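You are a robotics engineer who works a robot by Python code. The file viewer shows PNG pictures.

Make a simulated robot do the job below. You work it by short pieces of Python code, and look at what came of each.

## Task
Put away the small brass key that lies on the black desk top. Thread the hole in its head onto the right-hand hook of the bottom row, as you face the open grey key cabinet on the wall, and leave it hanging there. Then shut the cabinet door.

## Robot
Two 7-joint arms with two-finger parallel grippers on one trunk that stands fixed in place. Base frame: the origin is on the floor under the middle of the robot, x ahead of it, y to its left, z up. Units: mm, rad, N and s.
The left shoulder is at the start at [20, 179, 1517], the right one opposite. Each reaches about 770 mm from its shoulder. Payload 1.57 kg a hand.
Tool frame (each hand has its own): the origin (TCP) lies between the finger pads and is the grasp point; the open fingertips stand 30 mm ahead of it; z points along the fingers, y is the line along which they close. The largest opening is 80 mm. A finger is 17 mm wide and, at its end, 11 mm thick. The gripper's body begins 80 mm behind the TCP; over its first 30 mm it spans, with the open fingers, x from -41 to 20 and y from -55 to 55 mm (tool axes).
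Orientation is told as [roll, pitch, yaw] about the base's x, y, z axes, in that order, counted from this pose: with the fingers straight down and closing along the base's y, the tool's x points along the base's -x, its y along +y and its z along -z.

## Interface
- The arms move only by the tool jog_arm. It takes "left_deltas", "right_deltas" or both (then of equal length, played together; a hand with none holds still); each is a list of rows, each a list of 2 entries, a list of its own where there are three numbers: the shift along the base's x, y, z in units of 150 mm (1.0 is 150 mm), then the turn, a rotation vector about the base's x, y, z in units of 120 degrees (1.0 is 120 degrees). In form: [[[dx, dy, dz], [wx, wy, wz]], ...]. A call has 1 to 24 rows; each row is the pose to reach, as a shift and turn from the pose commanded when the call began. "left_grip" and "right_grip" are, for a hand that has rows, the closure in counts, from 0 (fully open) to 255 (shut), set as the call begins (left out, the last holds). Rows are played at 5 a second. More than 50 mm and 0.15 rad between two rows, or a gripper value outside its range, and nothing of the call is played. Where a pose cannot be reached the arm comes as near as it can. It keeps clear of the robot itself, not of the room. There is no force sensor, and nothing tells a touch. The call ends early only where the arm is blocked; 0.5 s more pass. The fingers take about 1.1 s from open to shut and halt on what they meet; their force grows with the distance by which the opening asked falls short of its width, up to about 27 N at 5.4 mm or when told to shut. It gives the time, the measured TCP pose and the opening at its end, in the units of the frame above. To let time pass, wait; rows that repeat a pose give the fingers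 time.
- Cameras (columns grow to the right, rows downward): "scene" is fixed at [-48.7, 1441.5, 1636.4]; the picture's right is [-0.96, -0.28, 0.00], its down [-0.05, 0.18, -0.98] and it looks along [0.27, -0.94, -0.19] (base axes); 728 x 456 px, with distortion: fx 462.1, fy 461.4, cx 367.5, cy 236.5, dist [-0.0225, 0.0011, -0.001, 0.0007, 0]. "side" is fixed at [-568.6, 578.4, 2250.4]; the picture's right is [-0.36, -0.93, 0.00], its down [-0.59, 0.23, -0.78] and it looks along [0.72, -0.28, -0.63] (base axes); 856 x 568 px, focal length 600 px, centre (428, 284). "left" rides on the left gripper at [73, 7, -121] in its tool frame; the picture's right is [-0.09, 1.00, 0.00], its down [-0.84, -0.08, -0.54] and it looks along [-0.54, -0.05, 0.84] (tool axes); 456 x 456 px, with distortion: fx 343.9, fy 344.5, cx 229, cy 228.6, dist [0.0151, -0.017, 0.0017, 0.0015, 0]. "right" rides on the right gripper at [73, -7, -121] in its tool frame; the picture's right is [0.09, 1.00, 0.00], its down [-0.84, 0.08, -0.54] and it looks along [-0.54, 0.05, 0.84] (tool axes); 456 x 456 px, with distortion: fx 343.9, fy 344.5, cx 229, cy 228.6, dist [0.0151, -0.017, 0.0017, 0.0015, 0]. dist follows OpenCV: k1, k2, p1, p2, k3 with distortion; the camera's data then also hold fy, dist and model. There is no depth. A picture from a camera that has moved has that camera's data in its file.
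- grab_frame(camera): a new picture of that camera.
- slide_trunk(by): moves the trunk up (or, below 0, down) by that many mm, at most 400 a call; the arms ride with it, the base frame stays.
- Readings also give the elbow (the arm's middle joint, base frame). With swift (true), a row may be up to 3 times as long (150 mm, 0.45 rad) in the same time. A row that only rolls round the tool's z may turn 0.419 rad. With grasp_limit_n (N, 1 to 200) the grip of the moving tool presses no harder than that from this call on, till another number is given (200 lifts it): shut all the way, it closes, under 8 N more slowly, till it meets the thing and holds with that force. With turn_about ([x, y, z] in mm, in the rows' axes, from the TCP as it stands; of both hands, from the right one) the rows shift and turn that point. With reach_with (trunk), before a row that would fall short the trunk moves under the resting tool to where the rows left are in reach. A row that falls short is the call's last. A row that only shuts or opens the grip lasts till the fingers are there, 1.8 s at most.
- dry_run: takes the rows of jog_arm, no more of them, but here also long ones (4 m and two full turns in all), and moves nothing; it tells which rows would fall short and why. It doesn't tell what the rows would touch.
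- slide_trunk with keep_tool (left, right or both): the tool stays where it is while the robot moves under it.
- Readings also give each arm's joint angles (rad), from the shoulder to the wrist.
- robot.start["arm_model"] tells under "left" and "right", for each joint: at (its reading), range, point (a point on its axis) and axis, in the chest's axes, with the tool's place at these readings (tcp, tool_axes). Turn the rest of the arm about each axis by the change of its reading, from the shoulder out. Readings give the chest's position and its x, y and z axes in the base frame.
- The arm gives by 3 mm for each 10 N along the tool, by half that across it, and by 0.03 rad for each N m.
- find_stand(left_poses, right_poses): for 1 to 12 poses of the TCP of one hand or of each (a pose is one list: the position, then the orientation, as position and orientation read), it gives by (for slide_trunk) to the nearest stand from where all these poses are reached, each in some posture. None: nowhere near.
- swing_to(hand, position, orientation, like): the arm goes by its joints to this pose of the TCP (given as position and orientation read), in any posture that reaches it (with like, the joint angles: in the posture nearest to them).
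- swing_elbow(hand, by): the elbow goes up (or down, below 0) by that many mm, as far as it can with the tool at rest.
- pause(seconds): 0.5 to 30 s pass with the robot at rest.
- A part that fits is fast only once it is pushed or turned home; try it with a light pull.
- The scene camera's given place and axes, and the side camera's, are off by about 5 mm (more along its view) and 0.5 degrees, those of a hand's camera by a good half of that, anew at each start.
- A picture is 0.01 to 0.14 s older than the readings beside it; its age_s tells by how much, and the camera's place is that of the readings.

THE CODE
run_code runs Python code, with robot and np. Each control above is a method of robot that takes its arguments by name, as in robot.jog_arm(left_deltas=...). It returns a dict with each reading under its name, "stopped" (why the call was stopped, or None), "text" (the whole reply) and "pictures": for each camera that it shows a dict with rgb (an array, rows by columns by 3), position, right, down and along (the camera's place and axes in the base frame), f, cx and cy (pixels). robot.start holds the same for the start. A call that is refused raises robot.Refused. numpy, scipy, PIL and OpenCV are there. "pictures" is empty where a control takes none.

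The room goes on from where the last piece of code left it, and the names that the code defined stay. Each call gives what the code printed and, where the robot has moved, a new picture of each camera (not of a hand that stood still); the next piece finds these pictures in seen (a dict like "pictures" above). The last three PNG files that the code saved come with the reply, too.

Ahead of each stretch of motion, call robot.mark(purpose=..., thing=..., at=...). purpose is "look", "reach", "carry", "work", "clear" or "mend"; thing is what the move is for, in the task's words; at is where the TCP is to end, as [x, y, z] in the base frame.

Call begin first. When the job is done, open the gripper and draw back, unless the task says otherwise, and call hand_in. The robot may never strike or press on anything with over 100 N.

Request:
begin()

```text
The code runs in /workdir/runs/start0.
time: 0.0
left_position: [276.6, 289.9, 1703.8]
left_orientation: [0.003, -0.002, 0.001]
left_width: 80.1
left_joint angles: [2.77, -0.34, 1.922, 1.262, 0.518, 2.011, 2.18]
left_elbow: [131.2, 106.7, 1776.8]
right_position: [337.4, -25.3, 1703.9]
right_orientation: [0.0, -0.002, 0.0]
right_width: 80.0
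right_joint angles: [2.716, 0.045, -2.189, 0.873, -0.412, 2.011, -2.424]
right_elbow: [156.4, -168.4, 1776.8]
trunk travel left (down, up): [-570.0, 0.0]
chest position: [-0.4, -0.7, 1516.7]
chest axes: [[1.0, 0.0, 0.0], [0.0, 1.0, 0.0], [0.0, 0.0, 1.0]]
at 0 s; pictures: scene, right, left, side
```

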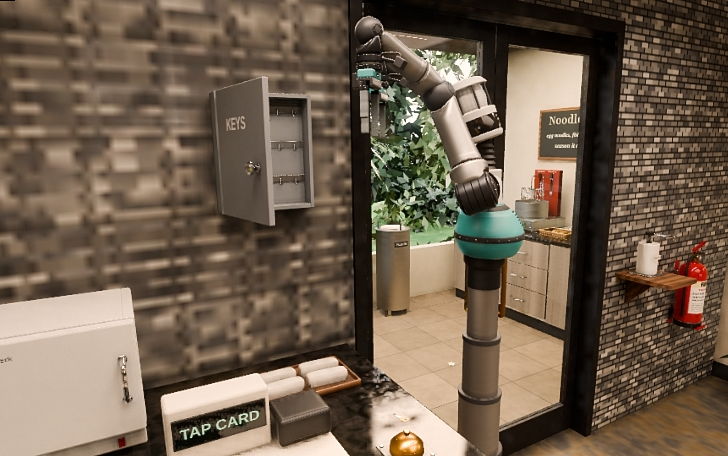

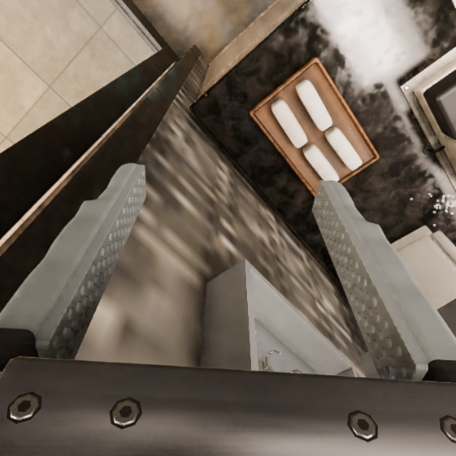

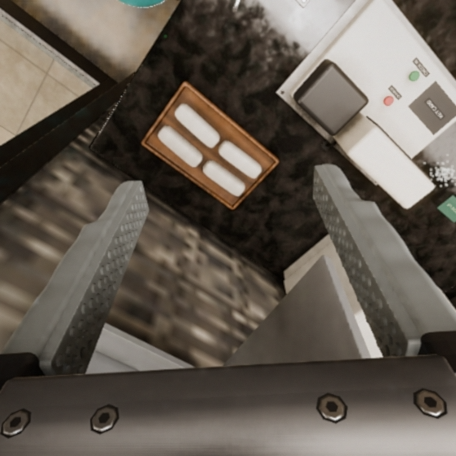

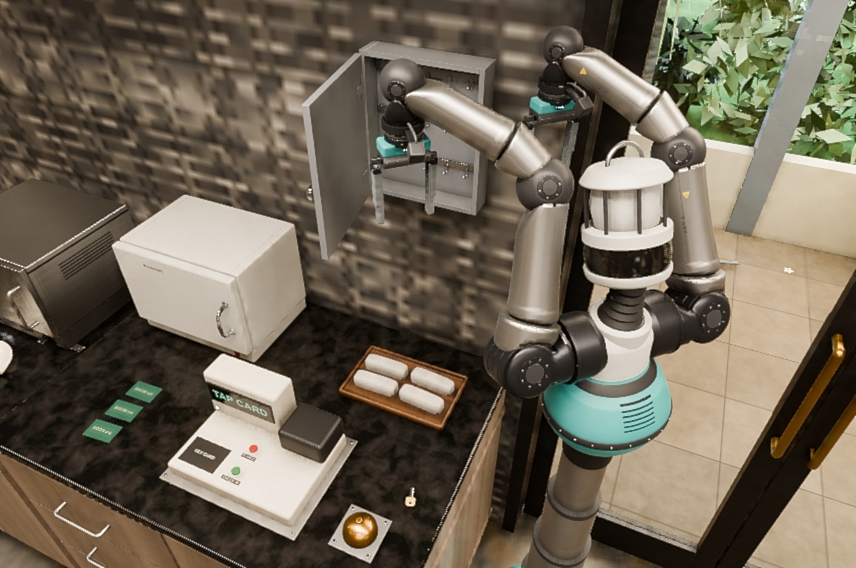

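```python
import numpy as np, cv2, json
from PIL import Image
from scipy.spatial.transform import Rotation as Rot
print(robot.start.keys())
for k,v in robot.start.items():
    if k not in('pictures','text'): print(k,v)
P0=robot.start['pictures']
for c,p in P0.items():
    print(c,{k:v for k,v in p.items() if k!='rgb'},p['rgb'].shape)
def crop(p,box,s,name):
    im=Image.fromarray(p['rgb'] if isinstance(p,dict) else p).crop(box)
    im=im.resize((int(im.width*s),int(im.height*s)),Image.BICUBIC); im.save(name)
crop(P0['scene'],(195,60,345,240),6,'a.png')
crop(P0['side'],(290,25,510,275),4,'b.png')
crop(P0['side'],(320,440,480,568),6,'c.png')
```

```text
dict_keys(['stopped', 'text', 'time', 'left_position', 'left_orientation', 'left_width', 'left_joint angles', 'left_elbow', 'right_position', 'right_orientation', 'right_width', 'right_joint angles', 'right_elbow', 'trunk travel left (down, up)', 'chest position', 'chest axes', 'pictures', 'arm_model'])
stopped None
time 0.0
left_position [276.6, 289.9, 1703.8]
left_orientation [0.003, -0.002, 0.001]
left_width 80.1
left_joint angles [2.77, -0.34, 1.922, 1.262, 0.518, 2.011, 2.18]
left_elbow [131.2, 106.7, 1776.8]
right_position [337.4, -25.3, 1703.9]
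right_orientation [0.0, -0.002, 0.0]
right_width 80.0
right_joint angles [2.716, 0.045, -2.189, 0.873, -0.412, 2.011, -2.424]
right_elbow [156.4, -168.4, 1776.8]
trunk travel left (down, up) [-570.0, 0.0]
chest position [-0.4, -0.7, 1516.7]
chest axes [[1.0, 0.0, 0.0], [0.0, 1.0, 0.0], [0.0, 0.0, 1.0]]
arm_model {'left': {'at': [2.77036, -0.34069, 1.92213, 1.26205, 0.51801, 2.00992, 2.17974], 'range': [[-1.15192, 2.96706], [-0.40143, 2.56563], [-2.56563, 2.56563], [0.03491, 2.51327], [-2.86234, 2.86234], [-2.00713, 2.00713], [-3.00197, 3.00197]], 'point': [[20.0, 113.2, 0.0], [20.0, 179.2, 0.0], [49.9, 150.0, 76.7], [131.9, 107.0, 260.5], [181.9, 154.2, 319.4], [276.5, 289.7, 397.4], [276.6, 289.8, 342.4]], 'axis': [[0.0, -1.0, 0.0], [-0.9319, 0.0, 0.3628], [-0.3419, 0.3341, -0.8783], [-0.8333, 0.3243, 0.4477], [-0.5178, -0.7416, -0.4264], [-0.8199, 0.5725, -0.0001], [-0.0009, -0.0011, 1.0]], 'slides': [False, False, False, False, False, False, False], 'tcp': [276.7, 289.9, 187.4], 'tool_axes': [[-1.0, 0.0007, -0.0009], [0.0007, 1.0, 0.0011], [0.0009, 0.0011, -1.0]]}, 'right': {'at': [2.71538, 0.04555, -2.18882, 0.87284, -0.41137, 2.00992, -2.42426], 'range': [[-1.15192, 2.96706], [-0.40143, 2.56563], [-2.56563, 2.56563], [0.03491, 2.51327], [-2.86234, 2.86234], [-2.00713, 2.00713], [-3.00197, 3.00197]], 'point': [[20.0, -113.2, 0.0], [20.0, -179.2, 0.0], [56.1, -183.2, 79.5], [155.6, -169.4, 259.1], [213.3, -134.1, 319.3], [337.9, -25.5, 397.3], [338.0, -25.4, 342.3]], 'axis': [[0.0, -1.0, 0.0], [0.9106, 0.0, -0.4134], [0.413, -0.0456, 0.9096], [-0.7312, 0.5789, 0.361], [0.6814, 0.5944, 0.427], [-0.6571, 0.7538, -0.0007], [0.0019, 0.0007, -1.0]], 'slides': [False, False, False, False, False, False, False], 'tcp': [338.3, -25.3, 187.3], 'tool_axes': [[-1.0, 0.0004, -0.0019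], [0.0004, 1.0, 0.0007], [0.0019, 0.0007, -1.0]]}}
scene {'position': array([ -48.7, 1441.5, 1636.4]), 'right': array([-0.96  , -0.2801,  0.    ]), 'down': array([-0.0538,  0.1845, -0.9814]), 'along': array([ 0.2749, -0.9421, -0.1921]), 'f': 462.1, 'cx': 367.5, 'cy': 236.5, 'fy': 461.4, 'dist': array([-0.0225,  0.0011, -0.001 ,  0.0007,  0.    ]), 'model': 'radial', 'age_s': 0.083} (456, 728, 3)
right {'position': array([ 265.3,  -32.3, 1824.1]), 'right': array([-0.0928,  0.9957, -0.    ]), 'down': array([0.8353, 0.0779, 0.5443]), 'along': array([ 0.542 ,  0.0505, -0.8389]), 'f': 343.9, 'cx': 229.0, 'cy': 228.6, 'fy': 344.5, 'dist': array([ 0.0151, -0.017 ,  0.0017,  0.0015,  0.    ]), 'model': 'radial', 'age_s': 0.044} (456, 456, 3)
left {'position': array([ 203.6,  296.6, 1825.7]), 'right': array([9.240e-02, 9.957e-01, 4.000e-04]), 'down': array([ 0.8355, -0.0778,  0.5441]), 'along': array([ 0.5418, -0.0499, -0.839 ]), 'f': 343.9, 'cx': 229.0, 'cy': 228.6, 'fy': 344.5, 'dist': array([ 0.0151, -0.017 ,  0.0017,  0.0015,  0.    ]), 'model': 'radial', 'age_s': 0.041} (456, 456, 3)
side {'position': array([-568.6,  578.4, 2250.4]), 'right': array([-0.3591, -0.9333,  0.    ]), 'down': array([-0.5887,  0.2265, -0.776 ]), 'along': array([ 0.7242, -0.2786, -0.6308]), 'f': 599.6, 'cx': 428.0, 'cy': 284.0, 'age_s': 0.068} (568, 856, 3)
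at 0 s; pictures: a.png, b.png, c.png
```

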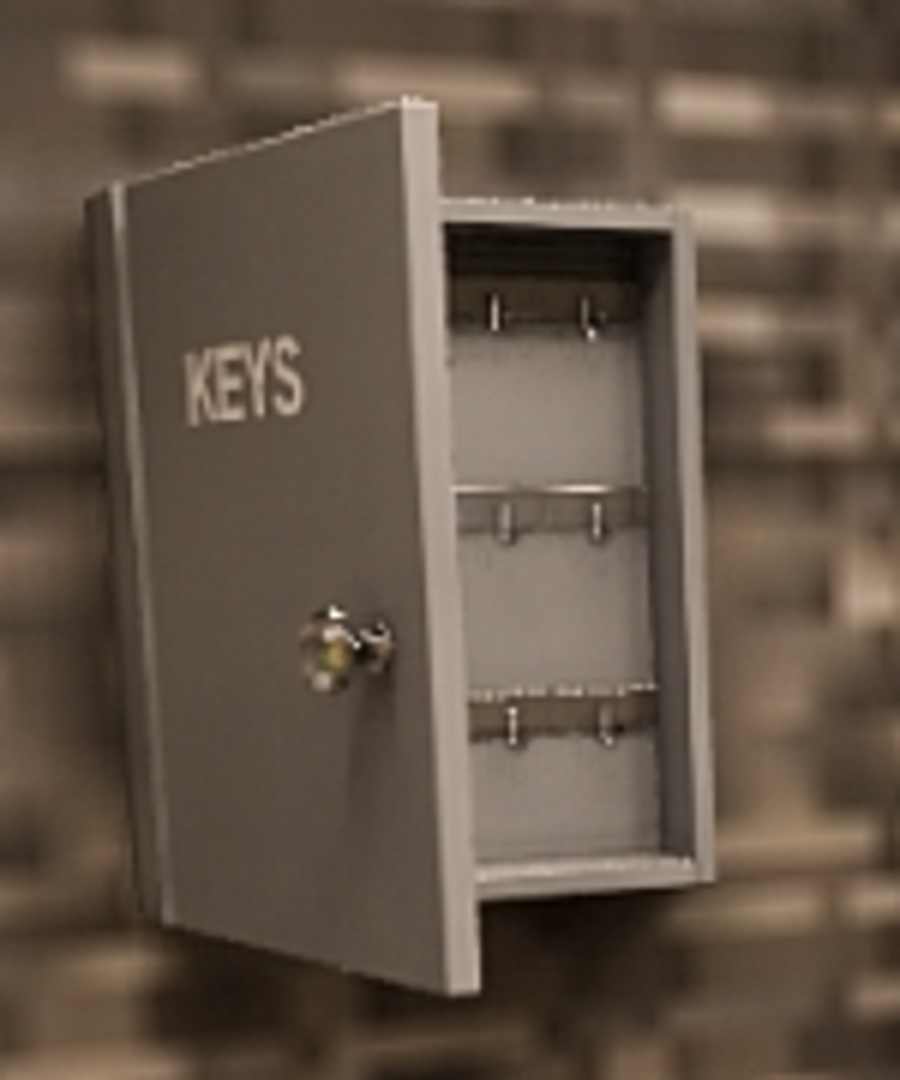

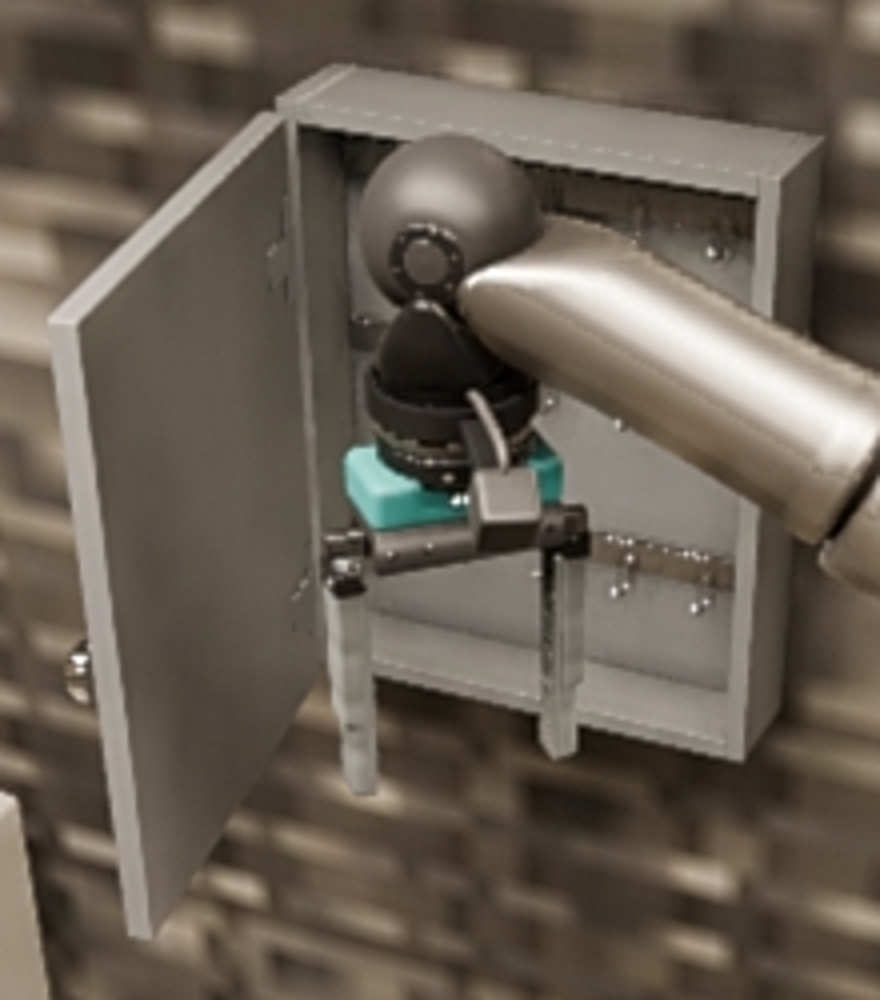

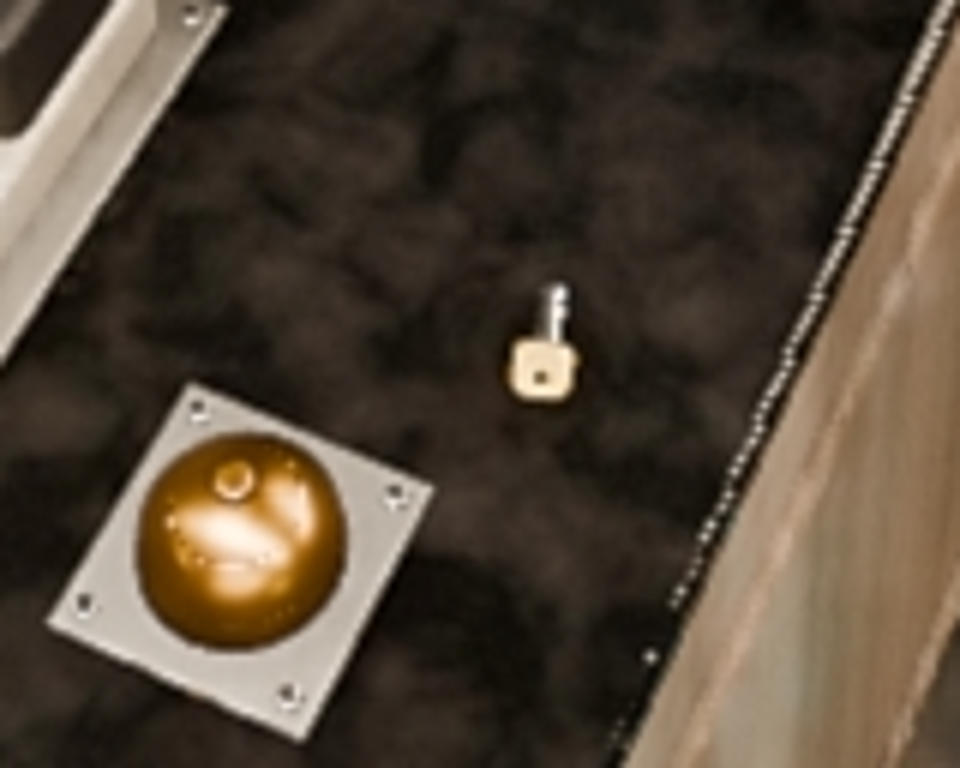

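```python
def KD(p):
    K=np.array([[p['f'],0,p['cx']],[0,p.get('fy',p['f']),p['cy']],[0,0,1.]])
    return K,np.array(p.get('dist',np.zeros(5)),float)
def CR(p): return np.array([p['right'],p['down'],p['along']],float).T
def ray(p,uv):
    K,D=KD(p); x=cv2.undistortPoints(np.array([[uv]],float),K,D)[0,0]
    d=CR(p)@np.array([x[0],x[1],1.]); return np.array(p['position'],float),d/np.linalg.norm(d)
def proj(p,X):
    K,D=KD(p); X=np.atleast_2d(X).astype(float); c=(X-p['position'])@CR(p)
    return cv2.projectPoints(c,np.zeros(3),np.zeros(3),K,D)[0][:,0].squeeze()
def tri(*obs):
    A=np.zeros((3,3));b=np.zeros(3);rs=[ray(p,uv) for p,uv in obs]
    for o,d in rs:
        M=np.eye(3)-np.outer(d,d);A+=M;b+=M@o
    X=np.linalg.solve(A,b)
    return X.round(1),[round(float(np.linalg.norm(np.cross(X-o,d))),1) for o,d in rs]
def onplane(p,uv,n,c):
    o,d=ray(p,uv);n=np.array(n,float);return o+d*(c-n@o)/(n@d)
def onz(p,uv,z): return onplane(p,uv,[0,0,1],z)
sc,sd=P0['scene'],P0['side']
def A(u,v): return (195+u/6-.5,60+v/6-.5)
def B(u,v): return (290+u/4-.5,25+v/4-.5)
def C(u,v): return (320+u/6-.5,440+v/6-.5)
print('front right top',tri((sc,A(692,212)),(sd,B(779,178))))
print('front right bottom',tri((sc,A(714,880)),(sd,B(745,761))))
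print('door top outer free',tri((sc,A(402,100)),(sd,B(50,322))))
print('door top inner free',tri((sc,A(437,102)),(sd,B(77,323))))
print('door bottom outer free',tri((sc,A(447,993)),(sd,B(130,938))))
print('door bottom inner free',tri((sc,A(480,993)),(sd,B(152,938))))
print('door top hinge outer',tri((sc,A(124,185)),(sd,B(262,113))))
print('knob',tri((sc,A(325,652)),(sd,B(82,672))))
print('hook br tip',tri((sc,A(605,712)),(sd,B(697,607))))
print('hook b2 tip',tri((sc,A(513,712)),(sd,B(617,591))))
print('hook tr tip',tri((sc,A(586,302)),(sd,B(712,251))))
crop(P0['scene'],(250,340,500,456),4,'a.png')
crop(P0['left'],(120,0,456,240),3,'b.png')
crop(P0['right'],(180,0,456,400),2.5,'c.png')
```

```text
front right top (array([ 563.6,   14.1, 1802.9]), [4.7, 4.7])
front right bottom (array([ 560. ,   15.3, 1443.4]), [5.9, 5.9])
door top outer free (array([ 516.7,  410.2, 1803.3]), [3.0, 3.0])
door top inner free (array([ 507.6,  399.1, 1804.1]), [3.6, 3.6])
door bottom outer free (array([ 513.3,  412.9, 1446.2]), [5.7, 5.7])
door bottom inner free (array([ 505.4,  401.6, 1446.4]), [7.8, 7.8])
door top hinge outer (array([ 763.7,  237.8, 1800.8]), [5.9, 5.9])
knob (array([ 564.5,  410.6, 1587.6]), [5.9, 5.9])
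hook br tip (array([ 612.4,   30.7, 1532.5]), [0.2, 0.2])
hook b2 tip (array([ 648.4,   69. , 1533.6]), [0.8, 0.8])
hook tr tip (array([ 617.1,   28.9, 1751.9]), [0.5, 0.5])
at 0 s; pictures: a.png, b.png, c.png
```

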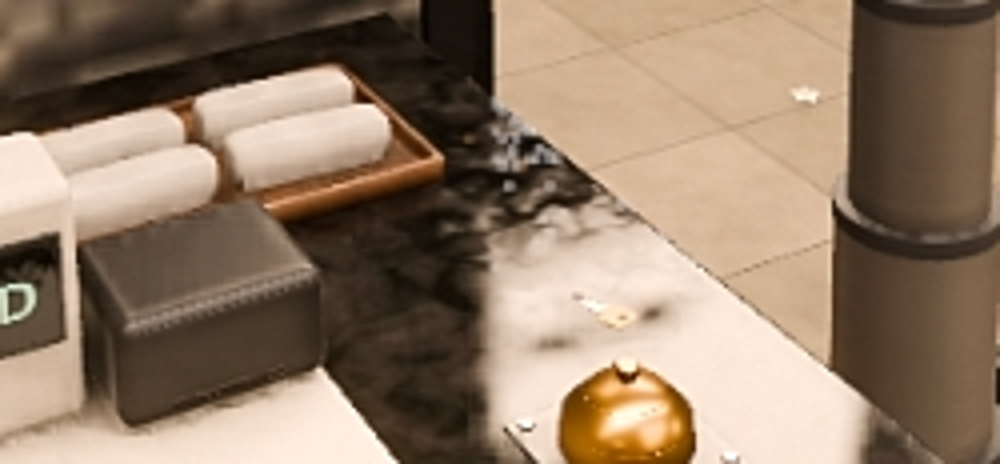

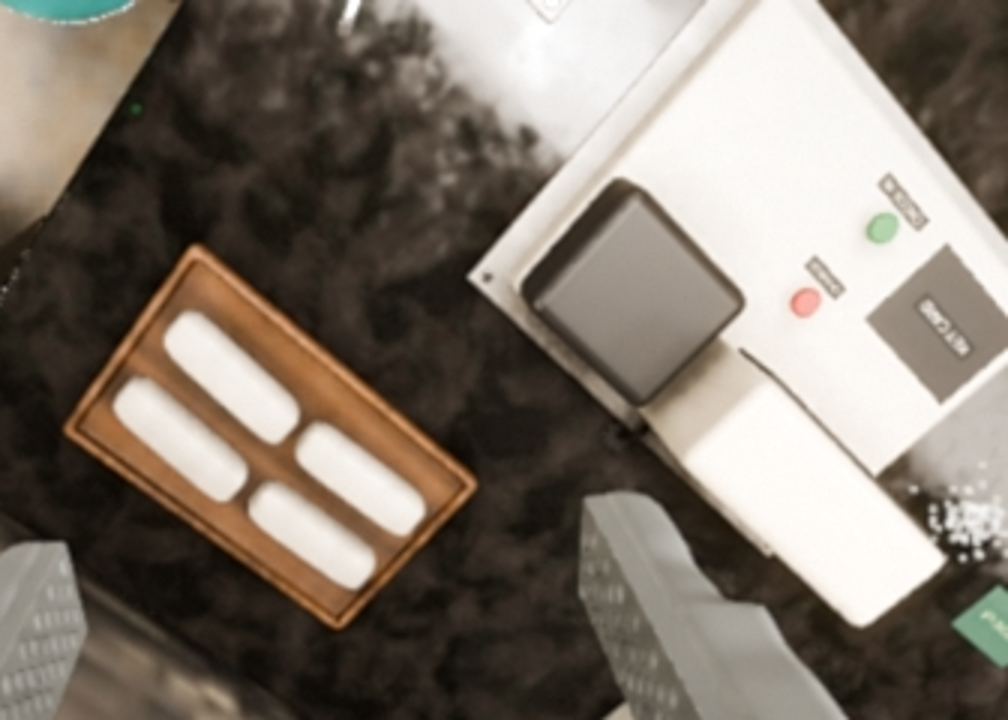

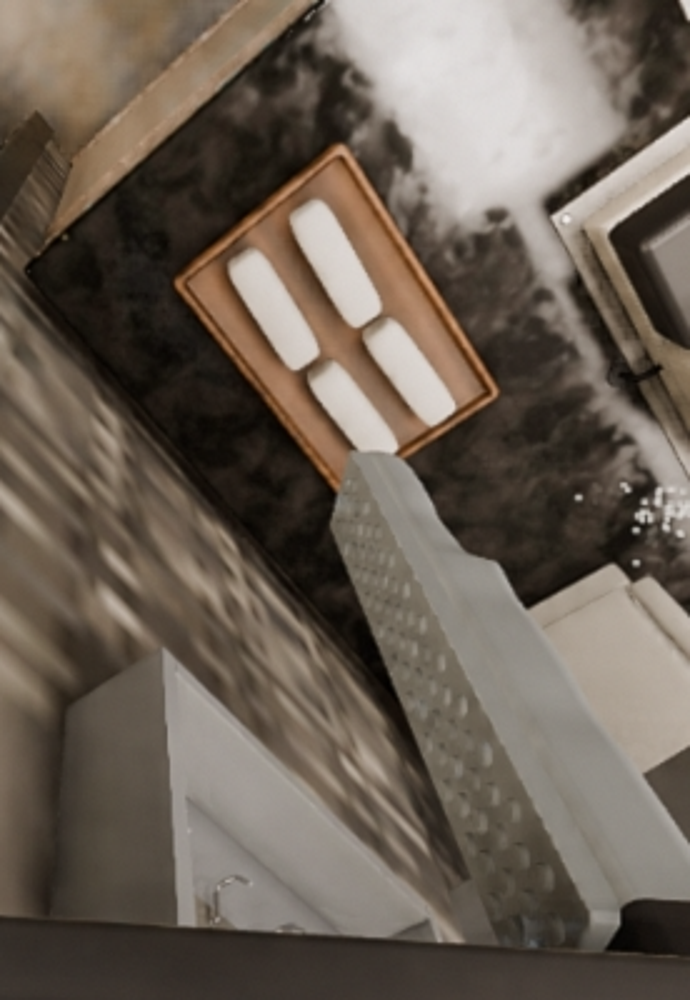

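```python
L0,R0=P0['left'],P0['right']
def A2(u,v): return (250+u/4-.5,340+v/4-.5)
def B2(u,v): return (120+u/3-.5,v/3-.5)
def C2(u,v): return (180+u/2.5-.5,v/2.5-.5)
print('key head',tri((sc,A2(617,317)),(sd,C(542,370))))
print('key tip',tri((sc,A2(574,294)),(sd,C(558,284))))
print('key tip',tri((sc,A2(574,294)),(sd,C(558,284)),(L0,B2(345,32))))
print('bell top',tri((sc,A2(626,366)),(sd,C(235,480))))
print('plate screw',tri((L0,B2(488,277)),(R0,C2(567,218)),(sd,C(190,14))))
print('tray c1',tri((L0,B2(195,245)),(R0,C2(341,144)),(sc,A2(443,158))))
print('tray c2',tri((L0,B2(65,430)),(R0,C2(175,283))))
print('cab fr bottom',tri((sc,A(714,880)),(sd,B(745,761)),(R0,C2(164,650))))
print('hook',tri((sc,A(605,712)),(sd,B(697,607)),(R0,C2(250,882))))
crop(P0['right'],(195,250,375,390),5,'a.png')
crop(P0['right'],(250,335,310,380),16,'b.png')
crop(P0['side'],(415,145,485,195),14,'c.png')
```

```text
key head (array([180.6, 335.7, 920.9]), [10.3, 10.3])
key tip (array([214.9, 316.3, 920.6]), [10.4, 10.4])
key tip (array([215.5, 311.8, 917.6]), [10.0, 11.5, 4.2])
bell top (array([147.8, 469.4, 976.5]), [10.1, 10.1])
plate screw (array([395.2, 414.9, 933.2]), [4.8, 4.5, 8.8])
tray c1 (array([347. , 177.1, 925.3]), [3.1, 3.6, 3.4])
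tray c2 (array([484.2,  39.3, 945.5]), [0.7, 0.7])
cab fr bottom (array([ 559.3,   16.8, 1444.1]), [6.2, 5.7, 1.0])
hook (array([ 602.9,   49.9, 1544.2]), [10.3, 13.5, 17.4])
at 0 s; pictures: a.png, b.png, c.png
```

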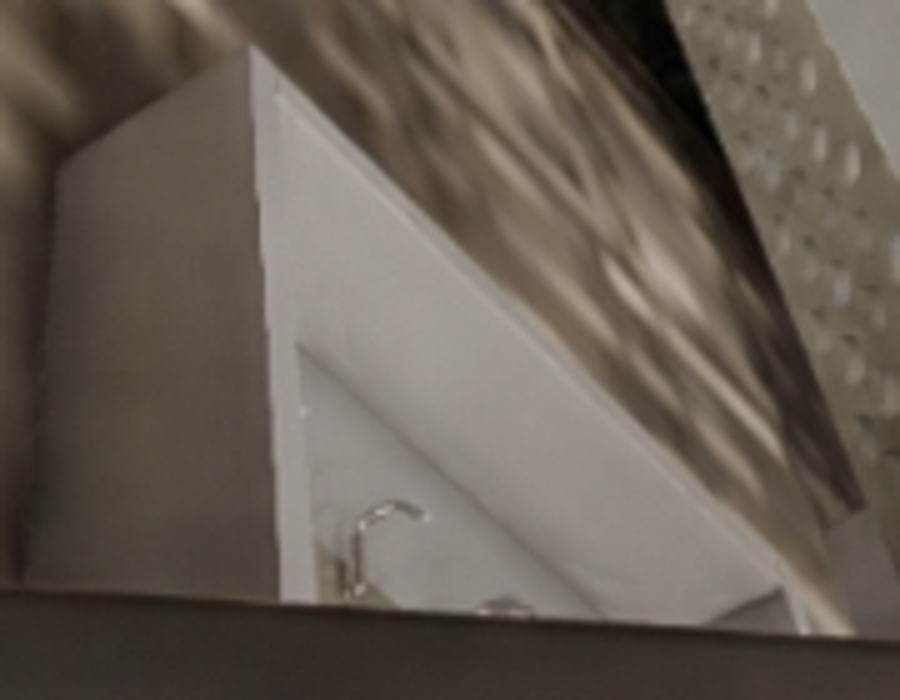

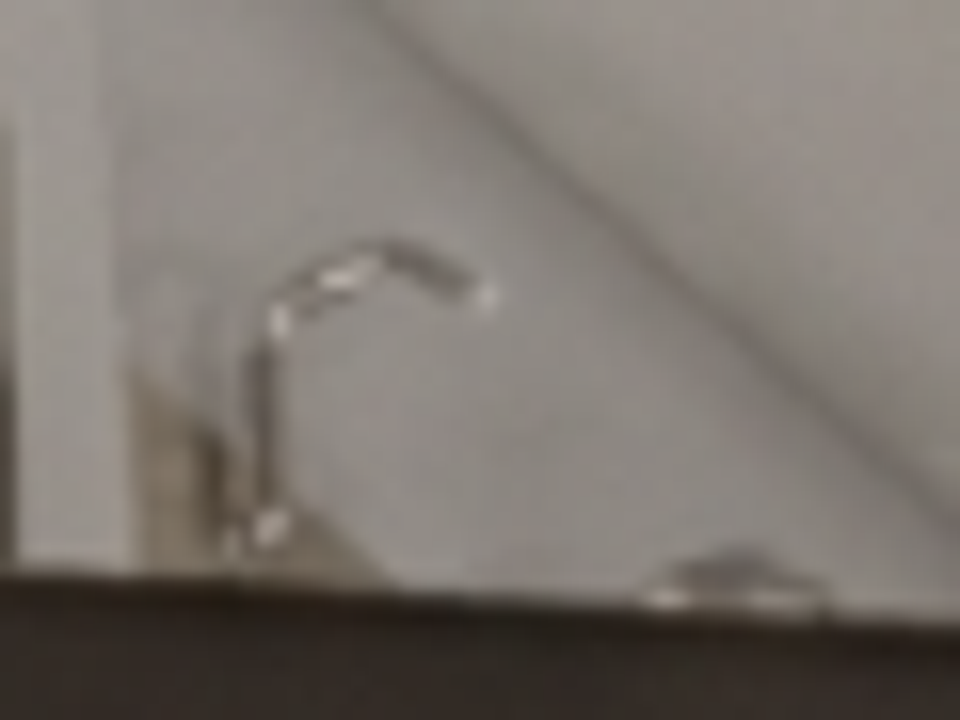

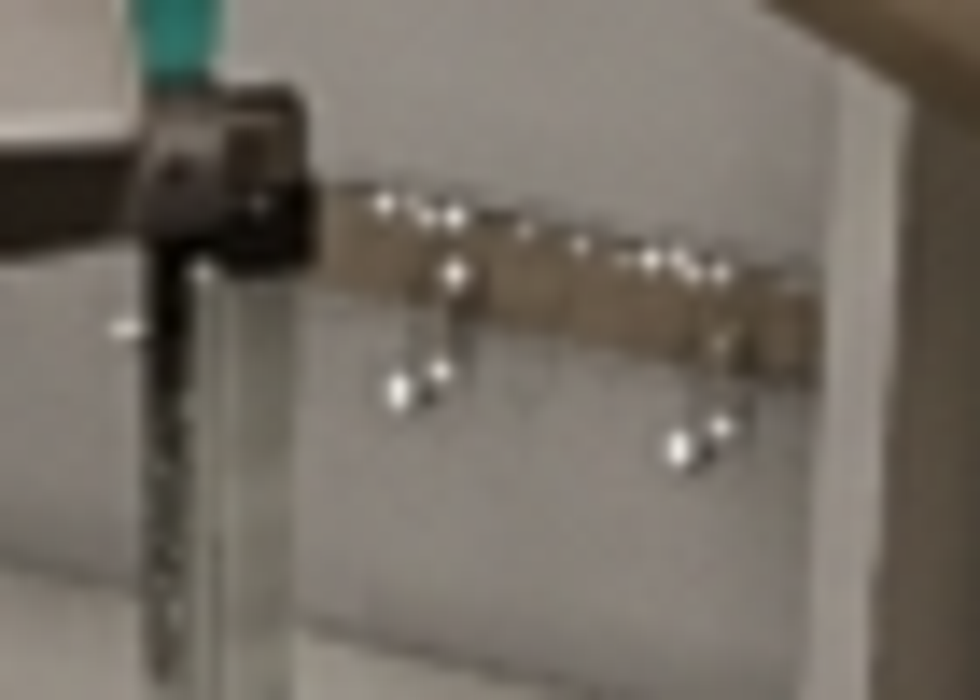

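```python
O=np.array([560.,16,0]); U=np.array([204,222.,0]);U/=np.linalg.norm(U); N=np.array([-U[1],U[0],0]); Z=np.array([0,0,1.])
def W(X): X=np.array(X,float)-O; return np.array([X@U,X@N,X[2]]).round(1)
def H(u,v): return (250+u/16-.5,335+v/16-.5)
for uu in (44,48,52):
    print(uu,[W(onplane(R0,H(*q),U,O@U+uu)) for q in [(225,548),(268,525),(272,325),(385,255),(487,295)]])
def E(u,v): return (195+u/5-.5,250+v/5-.5)
print('front bottom edge',[W(onz(R0,E(*q),1444)) for q in [(251,45),(790,565)]], 'back',W(onz(R0,E(58,170),1444)))
print('inner floor',[W(onz(R0,E(*q),1456)) for q in [(277,92),(300,345),(600,612),(705,620),(783,588)]])
print('side: top', [W(onz(sd,B(*q),1803)) for q in [(779,178),(824,137),(277,100),(335,64)]])
print(W([612.4,30.7,1532.5]),W([648.4,69,1533.6]),W([516.7,410.2,1803]),W([507.6,399.1,1804]),W([564.5,410.6,1587.6]))
AM=robot.start['arm_model']
def fk(hand,q,chest=np.array([-0.4,-0.7,1516.7]),full=False):
    m=AM[hand];R=np.eye(3);t=np.zeros(3);pts=[]
    for i in range(7):
        a=np.array(m['axis'][i]);a=a/np.linalg.norm(a);p=np.array(m['point'][i])
        pts.append(R@p+t+chest)
        Ri=Rot.from_rotvec(a*(q[i]-m['at'][i])).as_matrix()
        t=R@(p-Ri@p)+t;R=R@Ri
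    pos=R@np.array(m['tcp'])+t+chest;Rt=R@np.array(m['tool_axes']).T
    return (pos,Rt,pts) if full else (pos,Rt)
RD=np.diag([-1.,1,-1])
def o2R(o): return Rot.from_euler('xyz',o).as_matrix()@RD
def R2o(R): return Rot.from_matrix(R@RD).as_euler('xyz')
from scipy.optimize import least_squares
def ik(hand,pos,R,q0,chest=np.array([-0.4,-0.7,1516.7]),w=0.5):
    rg=np.array(AM[hand]['range']);q0=np.clip(q0,rg[:,0]+1e-3,rg[:,1]-1e-3)
    def f(q):
        p,Rt=fk(hand,q,chest);return np.r_[p-pos,200*Rot.from_matrix(Rt@R.T).as_rotvec(),w*(q-q0)]
    s=least_squares(f,q0,bounds=(rg[:,0],rg[:,1]));return s.x,np.linalg.norm(s.fun[:6])
print(fk('left',robot.start['left_joint angles']))
for h in('left','right'):
    print(fk(h,np.array([0,0,0,0,0,0,0.]),full=True))
```

```text
44 [array([  44. ,  -15.8, 1585.5]), array([  44. ,  -11.9, 1585.5]), array([  44. ,   -9.8, 1570.3]), array([4.4000e+01, 6.0000e-01, 1.5697e+03]), array([  44. ,    8.6, 1577.1])]
48 [array([  48. ,  -18.6, 1582. ]), array([  48. ,  -14.7, 1582. ]), array([  48. ,  -12.5, 1566.7]), array([  48.,   -2., 1566.]), array([  48. ,    6. , 1573.5])]
52 [array([  52. ,  -21.5, 1578.6]), array([  52. ,  -17.6, 1578.6]), array([  52. ,  -15.3, 1563. ]), array([  52. ,   -4.7, 1562.4]), array([  52. ,    3.5, 1570. ])]
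front bottom edge [array([-4.000e-01,  1.900e+00,  1.444e+03]), array([ 299.2,   -7.5, 1444. ])] back [  -3.4  -70.3 1444. ]
inner floor [array([   9.3,    2.4, 1456. ]), array([  90. ,  -56.7, 1456. ]), array([ 261. ,  -64.1, 1456. ]), array([ 289.1,  -39.4, 1456. ]), array([ 291.6,   -9.8, 1456. ])]
side: top [array([   6.6,  -15.1, 1803. ]), array([   2.7,  -85.3, 1803. ]), array([ 310.5,  -30.7, 1803. ]), array([ 307.9, -101.6, 1803. ])]
[  46.3  -28.6 1532.5] [  98.8  -29.2 1533.6] [ 261.   298.6 1803. ] [ 246.6  297.8 1804. ] [ 293.6  263.7 1587.6]
(array([ 276.19286816,  289.22059805, 1703.96234136]), array([[-1.00000065e+00,  9.39911667e-05, -2.60937470e-05],
       [ 9.30096956e-05,  1.00000079e+00, -3.37081730e-04],
       [ 2.52923879e-05, -3.37714127e-04, -1.00000095e+00]]))
(array([ 19.50545882, 178.42471392, 746.75858849]), array([[-1.00000061e+00,  2.75986950e-04,  6.32458992e-05],
       [ 2.75000578e-04,  1.00000081e+00,  5.81572802e-05],
       [-6.39998801e-05,  5.75447244e-05, -1.00000101e+00]]), [array([  19.6,  112.5, 1516.7]), array([  19.6,  178.5, 1516.7]), array([  19.56065845,  178.4851313 , 1429.35277205]), array([  47.9226067 ,  178.46793902, 1225.5120509 ]), array([  19.66430934,  178.45847306, 1139.49740947]), array([ 19.59294117, 178.46421491, 956.758785  ]), array([ 19.53512573, 178.48621625, 901.75863797])])
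(array([  19.59426356, -180.00841954,  746.69983627]), array([[-1.00000188e+00, -8.40072630e-05,  7.73012288e-05],
       [-8.53417928e-05,  1.00000032e+00, -5.59434389e-05],
       [-7.75764410e-05, -5.67098346e-05, -1.00000205e+00]]), [array([  19.6, -113.9, 1516.7]), array([  19.6, -179.9, 1516.7]), array([  19.59688804, -179.92014519, 1429.29599789]), array([  47.91088438, -180.00540145, 1225.46969845]), array([  19.57896972, -179.9914045 , 1139.46549847]), array([  19.60953991, -179.93885387,  956.70030401]), array([  19.57677776, -179.99125097,  901.70015691])])
at 0 s; pictures: none, as the robot has not moved
```

```python
for uu in (99,103):
    print(uu,[W(onplane(R0,H(*q),U,O@U+uu)) for q in [(225,548),(268,525),(272,325),(385,255),(487,295)]])
# better wall direction
pa=onz(R0,E(251,45),1444);pb=onz(R0,E(790,565),1444);print(np.degrees(np.arctan2(*(pb-pa)[[1,0]])))
pa=onz(sd,B(779,178),1803);pb=onz(sd,B(277,100),1803);print(np.degrees(np.arctan2(*(pb-pa)[[1,0]])))
pa=onz(sd,B(745,761),1444);pb=onz(sd,B(375,672),1444);print(np.degrees(np.arctan2(*(pb-pa)[[1,0]])))
for z in (905,915,925):
    h=onz(sd,C(542,370),z);t=onz(sd,C(558,284),z);print(z,h,t,np.degrees(np.arctan2(*(t-h)[[1,0]])),onz(sd,C(235,540),z), onz(L0,B2(345,32),z),onz(sc,A2(617,317),z))
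def Rz(a): return Rot.from_euler('z',a,degrees=True).as_matrix()
def Rh(yaw,pitch,roll=0):
    # fingers point along heading yaw, pitched down by pitch; roll 0 = camera on top
    y,p=np.radians([yaw,pitch]);z=np.array([np.cos(y)*np.cos(p),np.sin(y)*np.cos(p),-np.sin(p)])
    x=np.array([np.cos(y)*np.sin(p),np.sin(y)*np.sin(p),np.cos(p)])
    return np.array([x,np.cross(z,x),z]).T@Rz(roll)
rng=np.random.default_rng(0)
def sols(hand,pos,R,chest=np.array([-0.4,-0.7,1516.7]),n=25):
    rg=np.array(AM[hand]['range']);out=[]
    for i in range(n):
        q,e=ik(hand,np.array(pos,float),R,rng.uniform(rg[:,0],rg[:,1]),chest,w=0.05)
        if e<1: out.append(q)
    return out
for nm,pos,R in [('g cam to head',[180,333,950],Rh(151,90)),('g cam to blade',[180,333,950],Rh(-29,90)),('hang',[590,50,1545],Rh(-44,25)),('hang',[590,50,1555],Rh(-44,45))]:
    print(nm,R2o(R).round(2))
    for q in sols('left',pos,R,n=14): print('  ',q.round(2),fk('left',q,full=True)[2][3].round())
```

```text
99 [array([  99. ,  -55.2, 1538.4]), array([  99. ,  -50.6, 1538.4]), array([  99. ,  -48. , 1520.3]), array([  99. ,  -35.6, 1519.5]), array([  99. ,  -26.1, 1528.4])]
103 [array([ 103. ,  -58.1, 1535. ]), array([ 103. ,  -53.4, 1535. ]), array([ 103. ,  -50.8, 1516.6]), array([ 103. ,  -38.3, 1515.9]), array([ 103. ,  -28.6, 1524.8])]
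45.60948972278687
44.473425609720515
44.393242715357395
905 [201.38101533 330.09946715 905.        ] [236.15976976 310.53725416 905.        ] -29.356706840088926 [175.6220347  467.84611836 905.        ] [214.12614049 308.05346824 905.        ] [175.17553648 321.11337358 905.        ]
915 [195.65795144 331.94501891 915.        ] [230.17820465 312.52820663 915.        ] -29.356706840088968 [170.09043046 468.66783592 915.        ] [214.01181291 307.92906867 915.        ] [172.11461856 336.43175787 915.        ]
925 [189.93488755 333.79057066 925.        ] [224.19663954 314.5191591  925.        ] -29.356706840088854 [164.55882622 469.48955349 925.        ] [213.89748533 307.8046691  925.        ] [169.05370064 351.75014215 925.        ]
g cam to head [ 0.    0.   -0.51]
   [ 1.06  1.02 -2.46  1.66  0.59 -0.42  0.94] [ 154.  418. 1415.]
   [ 1.12 -0.03  2.57  1.66 -0.76 -0.77 -2.75] [ 271.  186. 1368.]
   [-0.42  0.73 -0.19  1.66 -2.52  1.09  2.86] [ -46.  368. 1304.]
   [ 1.12 -0.03  2.57  1.66  2.38  0.77  0.4 ] [ 271.  186. 1368.]
   [ 0.31  1.16 -1.42  1.66 -2.37  0.67 -2.79] [  66.  435. 1383.]
   [ 1.    1.06 -2.36  1.66 -2.51  0.44 -2.29] [ 144.  422. 1413.]
   [-0.2  -0.12  0.7   1.66  0.04 -1.43 -1.22] [ -17.  161. 1227.]
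   [ 0.32  1.16 -1.44  1.66  0.77 -0.67  0.36] [  68.  435. 1384.]
   [ 2.97  2.1   2.4   1.66  0.74 -0.85  0.07] [  12.  421. 1353.]
   [-0.44  0.67 -0.13  1.66 -2.55  1.13  2.8 ] [ -52.  356. 1296.]
g cam to blade [0.   0.   2.64]
   [ 2.97  2.1   2.4   1.66 -2.4   0.85  0.08] [  12.  421. 1353.]
   [ 1.12 -0.03  2.57  1.66  2.38  0.77 -2.75] [ 271.  186. 1368.]
   [-0.08  1.09 -0.88  1.66  0.76 -0.81 -3.  ] [  24.  426. 1361.]
   [ 1.06  1.02 -2.46  1.66 -2.56  0.42  0.95] [ 154.  418. 1415.]
   [ 0.16 -0.37  1.22  1.66  2.86  1.37 -1.68] [  73.   98. 1241.]
   [ 1.12 -0.03  2.57  1.66  2.38  0.77 -2.75] [ 271.  186. 1368.]
   [-0.08  1.09 -0.88  1.66  0.76 -0.81 -3.  ] [  24.  426. 1361.]
   [ 0.78 -0.33  2.05  1.66 -0.63 -1.08  0.86] [ 210.  108. 1306.]
   [-0.41  0.79 -0.26  1.66 -2.49  1.05 -0.22] [ -39.  379. 1312.]
   [-0.44  0.6  -0.05  1.66 -2.58  1.17 -0.4 ] [ -58.  342. 1287.]
hang [-0.    1.13  2.37]
   [ 1.13  0.11 -0.11  1.5   0.8  -1.54  2.86] [ 293.  206. 1417.]
   [ 1.18  0.31 -0.36  1.5   1.01 -1.36  3.  ] [ 289.  258. 1433.]
   [ 1.21 -0.36  0.46  1.5   0.23 -1.79  2.42] [ 288.   89. 1442.]
   [ 1.18  0.31 -0.36  1.5   1.01 -1.36  3.  ] [ 289.  258. 1433.]
   [ 2.13  0.67 -2.03  1.5   2.13 -0.39  3.  ] [ 233.  339. 1636.]
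   [ 1.86  0.72 -1.61  1.5  -1.39  0.6   0.03] [ 247.  350. 1583.]
   [ 2.42  0.45 -2.57  1.5   0.39  0.26 -1.23] [ 216.  292. 1702.]
   [ 1.93  0.72 -1.71  1.5  -1.33  0.55  0.01] [ 244.  349. 1596.]
hang [-0.    0.79  2.37]
   [ 2.08  0.49 -1.81  1.15  2.07 -0.98  3.  ] [ 259.  291. 1642.]
   [ 1.42  0.08 -0.23  1.15  0.75 -1.78  2.87] [ 311.  195. 1499.]
   [ 2.41  0.27 -2.57  1.15 -0.16  0.74 -0.58] [ 228.  241. 1713.]
   [ 1.4  -0.08  0.03  1.15 -2.68  1.88 -0.41] [ 311.  157. 1495.]
   [ 1.73  0.46 -1.13  1.15 -1.6   1.31 -0.05] [ 287.  284. 1571.]
   [ 2.08  0.49 -1.81  1.15  2.07 -0.98  3.  ] [ 259.  291. 1642.]
   [ 2.39 -0.4   2.52  1.15 -1.71 -1.19  1.85] [ 223.   80. 1702.]
   [ 1.51 -0.4   0.62  1.15 -0.22 -1.92  2.34] [ 295.   80. 1524.]
   [ 2.22  0.44 -2.09  1.15  2.35 -0.87  2.89] [ 247.  280. 1670.]
   [ 2.    0.5  -1.65  1.15 -1.2   1.05 -0.1 ] [ 266.  293. 1626.]
at 0 s; pictures: none, as the robot has not moved
```

```python
U=np.array([1,1.,0])/2**.5;N=np.array([-1,1.,0])/2**.5
def Wi(u,n,z): return O+u*U+n*N+z*Z
def row(p0,Ra,p,R): return [list(map(float,(np.array(p)-p0)/150)),list(map(float,Rot.from_matrix(R@Ra.T).as_rotvec()/np.radians(120)))]
p0=np.array(robot.start['left_position']);Ra=o2R(robot.start['left_orientation'])
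Rg=Rh(151,90)
def show(r): print(r['text'])
rows=[row(p0,Ra,[185,333,1080],Rg),row(p0,Ra,[185,333,950],Rg)]
show(robot.dry_run(left_deltas=rows))
for sgn in (1,-1):
    tot=164 if sgn>0 else -196
    rows2=rows+[row(p0,Ra,[185,333,1080],Rg)]
    for s in (0.25,0.5,0.75,1):
        rows2.append(row(p0,Ra,np.array([185,333,1080])*(1-s)+s*np.array([530,110,1620]),Rh(151+tot*s,90-45*s)))
    rows2.append(row(p0,Ra,[590,50,1555],Rh(-45,45)))
    show(robot.dry_run(left_deltas=rows2))
```

```text
left hand would fall short: row 1, 2 (row 1: the arm would meet the robot's body; short by 630.0 mm and 0.506 rad; another posture of the arm reaches the last pose; with reach_with the robot looks for a place from which the rows are in reach)
left hand would fall short: row 1, 2, 3, 4, 5, 6, 7, 8 (row 1: the arm would meet the robot's body; short by 630.0 mm and 0.506 rad; another posture of the arm reaches the last pose; with reach_with the robot looks for a place from which the rows are in reach)
left hand would fall short: row 1, 2, 3, 4, 5, 6, 7, 8 (row 1: the arm would meet the robot's body; short by 630.0 mm and 0.506 rad; another posture of the arm reaches the last pose; with reach_with the robot looks for a place from which the rows are in reach)
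at 0 s; pictures: scene, side
```

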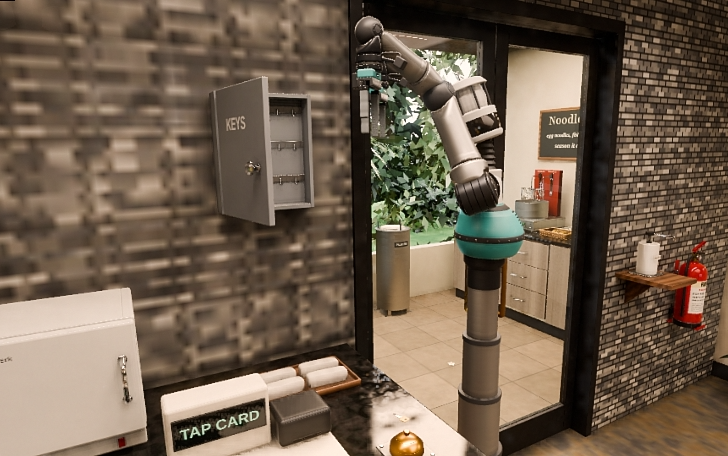

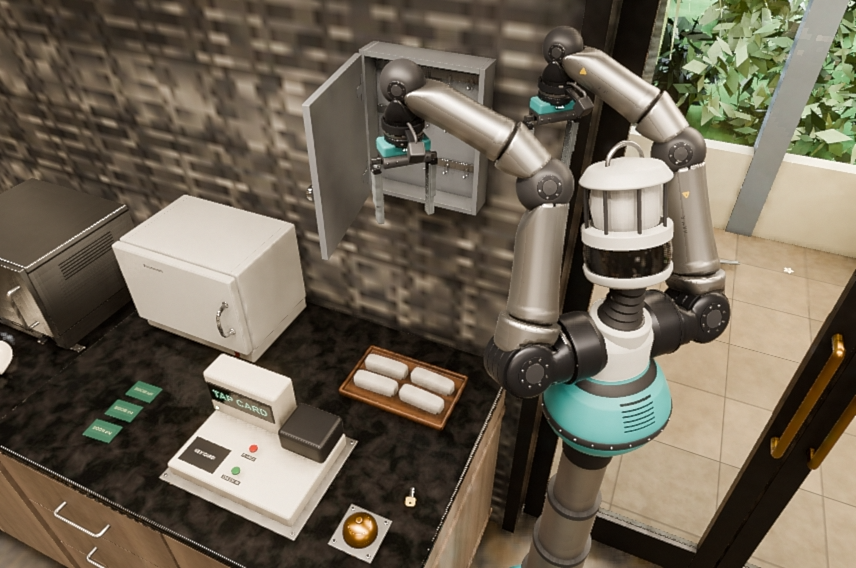

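```python
q0=np.array(robot.start['left_joint angles'])
def pathinfo(qa,qb,hand='left'):
    ps=[];Rs=[];el=[];wr=[]
    for s in np.linspace(0,1,25):
        p,R,pts=fk(hand,qa+(qb-qa)*s,full=True);ps.append(p);Rs.append(R);el.append(pts[3]);wr.append(pts[5])
    ps=np.array(ps);d=ps[-1]-ps[0];t=np.clip((ps-ps[0])@d/(d@d),0,1)
    dev=np.linalg.norm(ps-ps[0]-t[:,None]*d,axis=1).max()
    L=np.linalg.norm(np.diff(ps,axis=0),axis=1).sum()
    rot=sum(Rot.from_matrix(Rs[i+1]@Rs[i].T).magnitude() for i in range(24))
    return dict(dev=round(dev),L=round(L),rot=round(rot,2),dq=round(np.abs(qb-qa).sum(),1),xmax=round(ps[:,0].max()),elmin=np.round(np.array(el)[:,1].min())),ps,np.array(el),np.array(wr)
def family(pos,R,hand='left',n=60,chest=np.array([-0.4,-0.7,1516.7])):
    rg=np.array(AM[hand]['range']);out=[]
    for j3 in np.arange(-2.4,2.5,0.3):
        for k in range(6):
            qq=rng.uniform(rg[:,0],rg[:,1]);qq[2]=j3
            def f(x):
                q=np.insert(x,2,j3);p,Rt=fk(hand,q,chest);return np.r_[p-pos,200*Rot.from_matrix(Rt@R.T).as_rotvec()]
            s=least_squares(f,np.delete(qq,2),bounds=(np.delete(rg[:,0],2),np.delete(rg[:,1],2)),max_nfev=40)
            q=np.insert(s.x,2,j3)
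            if np.linalg.norm(s.fun)<1 and not any(np.abs(q-o).max()<0.1 for o in out): out.append(q)
    return out
import time;t=time.time()
F1=family(np.array([200,333,1070.]),Rg)
for q in F1: print(q.round(2),fk('left',q,full=True)[2][3].round(),pathinfo(q0,q)[0])
print(time.time()-t)
```

```text
[ 1.41  1.41 -2.4   2.07  0.92 -0.77  0.45] [  82.  463. 1485.] {'dev': 475, 'L': 2500, 'rot': 6.63, 'dq': np.float64(13.1), 'xmax': 543, 'elmin': np.float64(106.0)}
[ 1.14  1.44 -2.1   2.07  0.92 -0.81  0.41] [  71.  464. 1478.] {'dev': 451, 'L': 2437, 'rot': 6.61, 'dq': np.float64(13.2), 'xmax': 545, 'elmin': np.float64(106.0)}
[ 1.14  1.44 -2.1   2.07 -2.22  0.81 -2.73] [  70.  464. 1478.] {'dev': 366, 'L': 2009, 'rot': 5.29, 'dq': np.float64(17.1), 'xmax': 492, 'elmin': np.float64(106.0)}
[ 0.87  1.45 -1.8   2.07  0.92 -0.84  0.37] [  62.  464. 1472.] {'dev': 428, 'L': 2364, 'rot': 6.59, 'dq': np.float64(13.3), 'xmax': 549, 'elmin': np.float64(106.0)}
[ 0.59  1.46 -1.5   2.07  0.92 -0.87  0.35] [  55.  465. 1466.] {'dev': 411, 'L': 2285, 'rot': 6.57, 'dq': np.float64(13.3), 'xmax': 552, 'elmin': np.float64(106.0)}
[ 0.59  1.46 -1.5   2.07 -2.22  0.87 -2.8 ] [  55.  465. 1466.] {'dev': 313, 'L': 1860, 'rot': 5.76, 'dq': np.float64(17.1), 'xmax': 487, 'elmin': np.float64(106.0)}
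[ 0.31  1.45 -1.2   2.07 -2.22  0.9  -2.82] [  48.  464. 1461.] {'dev': 292, 'L': 1776, 'rot': 6.04, 'dq': np.float64(17.0), 'xmax': 485, 'elmin': np.float64(106.0)}
[ 0.31  1.45 -1.2   2.07  0.92 -0.9   0.32] [  48.  464. 1461.] {'dev': 401, 'L': 2202, 'rot': 6.56, 'dq': np.float64(13.4), 'xmax': 554, 'elmin': np.float64(106.0)}
[ 0.03  1.43 -0.9   2.07 -2.22  0.93 -2.86] [  39.  464. 1454.] {'dev': 274, 'L': 1684, 'rot': 6.34, 'dq': np.float64(17.0), 'xmax': 481, 'elmin': np.float64(106.0)}
[-0.23  1.38 -0.6   2.07  0.91 -0.99  0.23] [  26.  461. 1442.] {'dev': 395, 'L': 2021, 'rot': 6.54, 'dq': np.float64(13.4), 'xmax': 544, 'elmin': np.float64(106.0)}
[-0.45  1.27 -0.3   2.07 -2.25  1.09 -3.  ] [   3.  454. 1420.] {'dev': 234, 'L': 1454, 'rot': 6.86, 'dq': np.float64(16.7), 'xmax': 458, 'elmin': np.float64(106.0)}
[-0.45  1.27 -0.3   2.07  0.89 -1.09  0.14] [   3.  454. 1419.] {'dev': 396, 'L': 1901, 'rot': 6.56, 'dq': np.float64(13.4), 'xmax': 530, 'elmin': np.float64(106.0)}
[-0.55  0.97 -0.    2.07  0.8  -1.34 -0.09] [ -43.  418. 1361.] {'dev': 383, 'L': 1679, 'rot': 6.62, 'dq': np.float64(13.3), 'xmax': 509, 'elmin': np.float64(106.0)}
[-0.45  0.44  0.3   2.07  0.52 -1.69 -0.54] [ -69.  311. 1271.] {'dev': 356, 'L': 1342, 'rot': 6.74, 'dq': np.float64(12.9), 'xmax': 488, 'elmin': np.float64(106.0)}
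[-0.45  0.44  0.3   2.07 -2.62  1.69  2.6 ] [ -69.  311. 1271.] {'dev': 199, 'L': 1135, 'rot': 6.23, 'dq': np.float64(10.3), 'xmax': 436, 'elmin': np.float64(106.0)}
[-0.23 -0.01  0.6   2.07  0.12 -1.87 -1.06] [ -24.  191. 1228.] {'dev': 340, 'L': 1138, 'rot': 6.84, 'dq': np.float64(13.0), 'xmax': 483, 'elmin': np.float64(106.0)}
[ 0.03 -0.29  0.9   2.07 -0.21 -1.85 -1.48] [  46.  116. 1232.] {'dev': 331, 'L': 1061, 'rot': 6.9, 'dq': np.float64(12.9), 'xmax': 483, 'elmin': np.float64(106.0)}
[ 1.14 -0.38  2.1   2.07  2.29  1.23  0.7 ] [ 268.   95. 1387.] {'dev': 194, 'L': 786, 'rot': 1.13, 'dq': np.float64(6.7), 'xmax': 418, 'elmin': np.float64(95.0)}
[ 1.14 -0.37  2.1   2.07 -0.85 -1.23 -2.44] [ 268.   95. 1387.] {'dev': 283, 'L': 921, 'rot': 6.95, 'dq': np.float64(11.9), 'xmax': 428, 'elmin': np.float64(95.0)}
[ 1.41 -0.16  2.4   2.07  2.22  0.95  0.45] [ 303.  150. 1450.] {'dev': 206, 'L': 799, 'rot': 1.34, 'dq': np.float64(7.3), 'xmax': 433, 'elmin': np.float64(106.0)}
[ 1.41 -0.16  2.4   2.07 -0.92 -0.95 -2.7 ] [ 303.  150. 1450.] {'dev': 261, 'L': 878, 'rot': 6.94, 'dq': np.float64(12.1), 'xmax': 384, 'elmin': np.float64(106.0)}
2.489333391189575
at 0 s; pictures: none, as the robot has not moved
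```

```python
F2=family(Wi(46,70,1630),Rh(-45,45))
print(Wi(46,70,1630))
qc=[F1[-4],F1[-2],F1[-7],F1[7],F1[5]]
for q in F2:
    print(q.round(2),fk('left',q,full=True)[2][3].round())
    for a in qc[:3]:
        d=pathinfo(a,q)[0]
        if d['dev']<220 and d['rot']<4.5: print('       from',a.round(1),d)
print('final');
for q in family(Wi(46,-10,1548),Rh(-45,45)): print(q.round(2),fk('left',q,full=True)[2][3].round())
```

```text
[ 543.02943725   98.02438662 1630.        ]
[ 2.54  0.47 -2.4   1.2  -0.4   0.96 -0.46] [ 188.  293. 1727.]
[ 2.54  0.47 -2.4   1.2   2.74 -0.96  2.69] [ 188.  292. 1727.]
[ 2.41  0.56 -2.1   1.2  -0.71  1.04 -0.29] [ 204.  313. 1700.]
[ 2.41  0.56 -2.1   1.2   2.43 -1.05  2.85] [ 204.  313. 1700.]
[ 2.25  0.61 -1.8   1.2   2.17 -1.16  2.96] [ 221.  323. 1672.]
[ 2.25  0.61 -1.8   1.2  -0.97  1.16 -0.18] [ 221.  324. 1672.]
       from [-0.5  0.4  0.3  2.1 -2.6  1.7  2.6] {'dev': 206, 'L': 845, 'rot': 3.74, 'dq': np.float64(10.8), 'xmax': 543, 'elmin': np.float64(308.0)}
[ 2.09  0.62 -1.5   1.2  -1.2   1.28 -0.11] [ 238.  326. 1644.]
       from [-0.5  0.4  0.3  2.1 -2.6  1.7  2.6] {'dev': 186, 'L': 820, 'rot': 3.67, 'dq': np.float64(9.9), 'xmax': 545, 'elmin': np.float64(311.0)}
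[ 1.93  0.59 -1.2   1.2  -1.4   1.42 -0.07] [ 256.  320. 1617.]
       from [-0.5  0.4  0.3  2.1 -2.6  1.7  2.6] {'dev': 171, 'L': 804, 'rot': 3.63, 'dq': np.float64(9.1), 'xmax': 548, 'elmin': np.float64(311.0)}
[ 1.78  0.52 -0.9   1.2  -1.62  1.58 -0.06] [ 273.  305. 1590.]
       from [-0.5  0.4  0.3  2.1 -2.6  1.7  2.6] {'dev': 162, 'L': 793, 'rot': 3.59, 'dq': np.float64(8.2), 'xmax': 553, 'elmin': np.float64(304.0)}
[ 1.58  0.25 -0.3   1.2   1.   -1.92  2.97] [ 304.  242. 1547.]
[-0.81  2.55  1.2   1.2  -0.86  1.1  -0.23] [ 213.  320. 1685.]
[-0.81  2.55  1.2   1.2   2.29 -1.1   2.91] [ 213.  319. 1685.]
[-0.97  2.52  1.5   1.2   2.05 -1.22  3.  ] [ 230.  325. 1657.]
[-0.97  2.52  1.5   1.2  -1.09  1.22 -0.14] [ 230.  326. 1657.]
[ 2.54 -0.36  2.4   1.2  -1.75 -1.41  1.84] [ 194.   94. 1736.]
final
[ 2.31  0.3  -2.4   1.09 -0.37  0.78 -0.49] [ 244.  247. 1692.]
[ 2.31  0.3  -2.4   1.08  2.78 -0.78  2.65] [ 244.  247. 1692.]
[ 2.19  0.39 -2.1   1.09 -0.74  0.86 -0.3 ] [ 255.  268. 1666.]
[ 2.05  0.45 -1.8   1.09 -1.05  0.98 -0.19] [ 267.  279. 1637.]
[ 2.05  0.45 -1.8   1.09  2.09 -0.98  2.95] [ 267.  279. 1637.]
[ 1.9   0.46 -1.5   1.09 -1.31  1.11 -0.12] [ 278.  281. 1606.]
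[ 1.75  0.43 -1.2   1.09 -1.55  1.26 -0.1 ] [ 289.  275. 1576.]
[ 1.62  0.36 -0.9   1.09 -1.79  1.41 -0.12] [ 299.  259. 1547.]
[ 1.51  0.24 -0.6   1.09  1.1  -1.57  2.97] [ 307.  233. 1522.]
[ 1.51  0.24 -0.6   1.09 -2.04  1.57 -0.17] [ 307.  233. 1522.]
[ 1.44  0.1  -0.3   1.09  0.81 -1.71  2.87] [ 311.  198. 1505.]
[ 1.44  0.1  -0.3   1.09 -2.33  1.71 -0.28] [ 311.  198. 1505.]
[ 1.41 -0.07 -0.    1.09  0.49 -1.82  2.72] [ 311.  157. 1499.]
[ 1.41 -0.07 -0.    1.09 -2.65  1.82 -0.43] [ 311.  157. 1499.]
[ 1.44 -0.24  0.3   1.09  0.15 -1.88  2.54] [ 306.  118. 1506.]
at 0 s; pictures: none, as the robot has not moved
```

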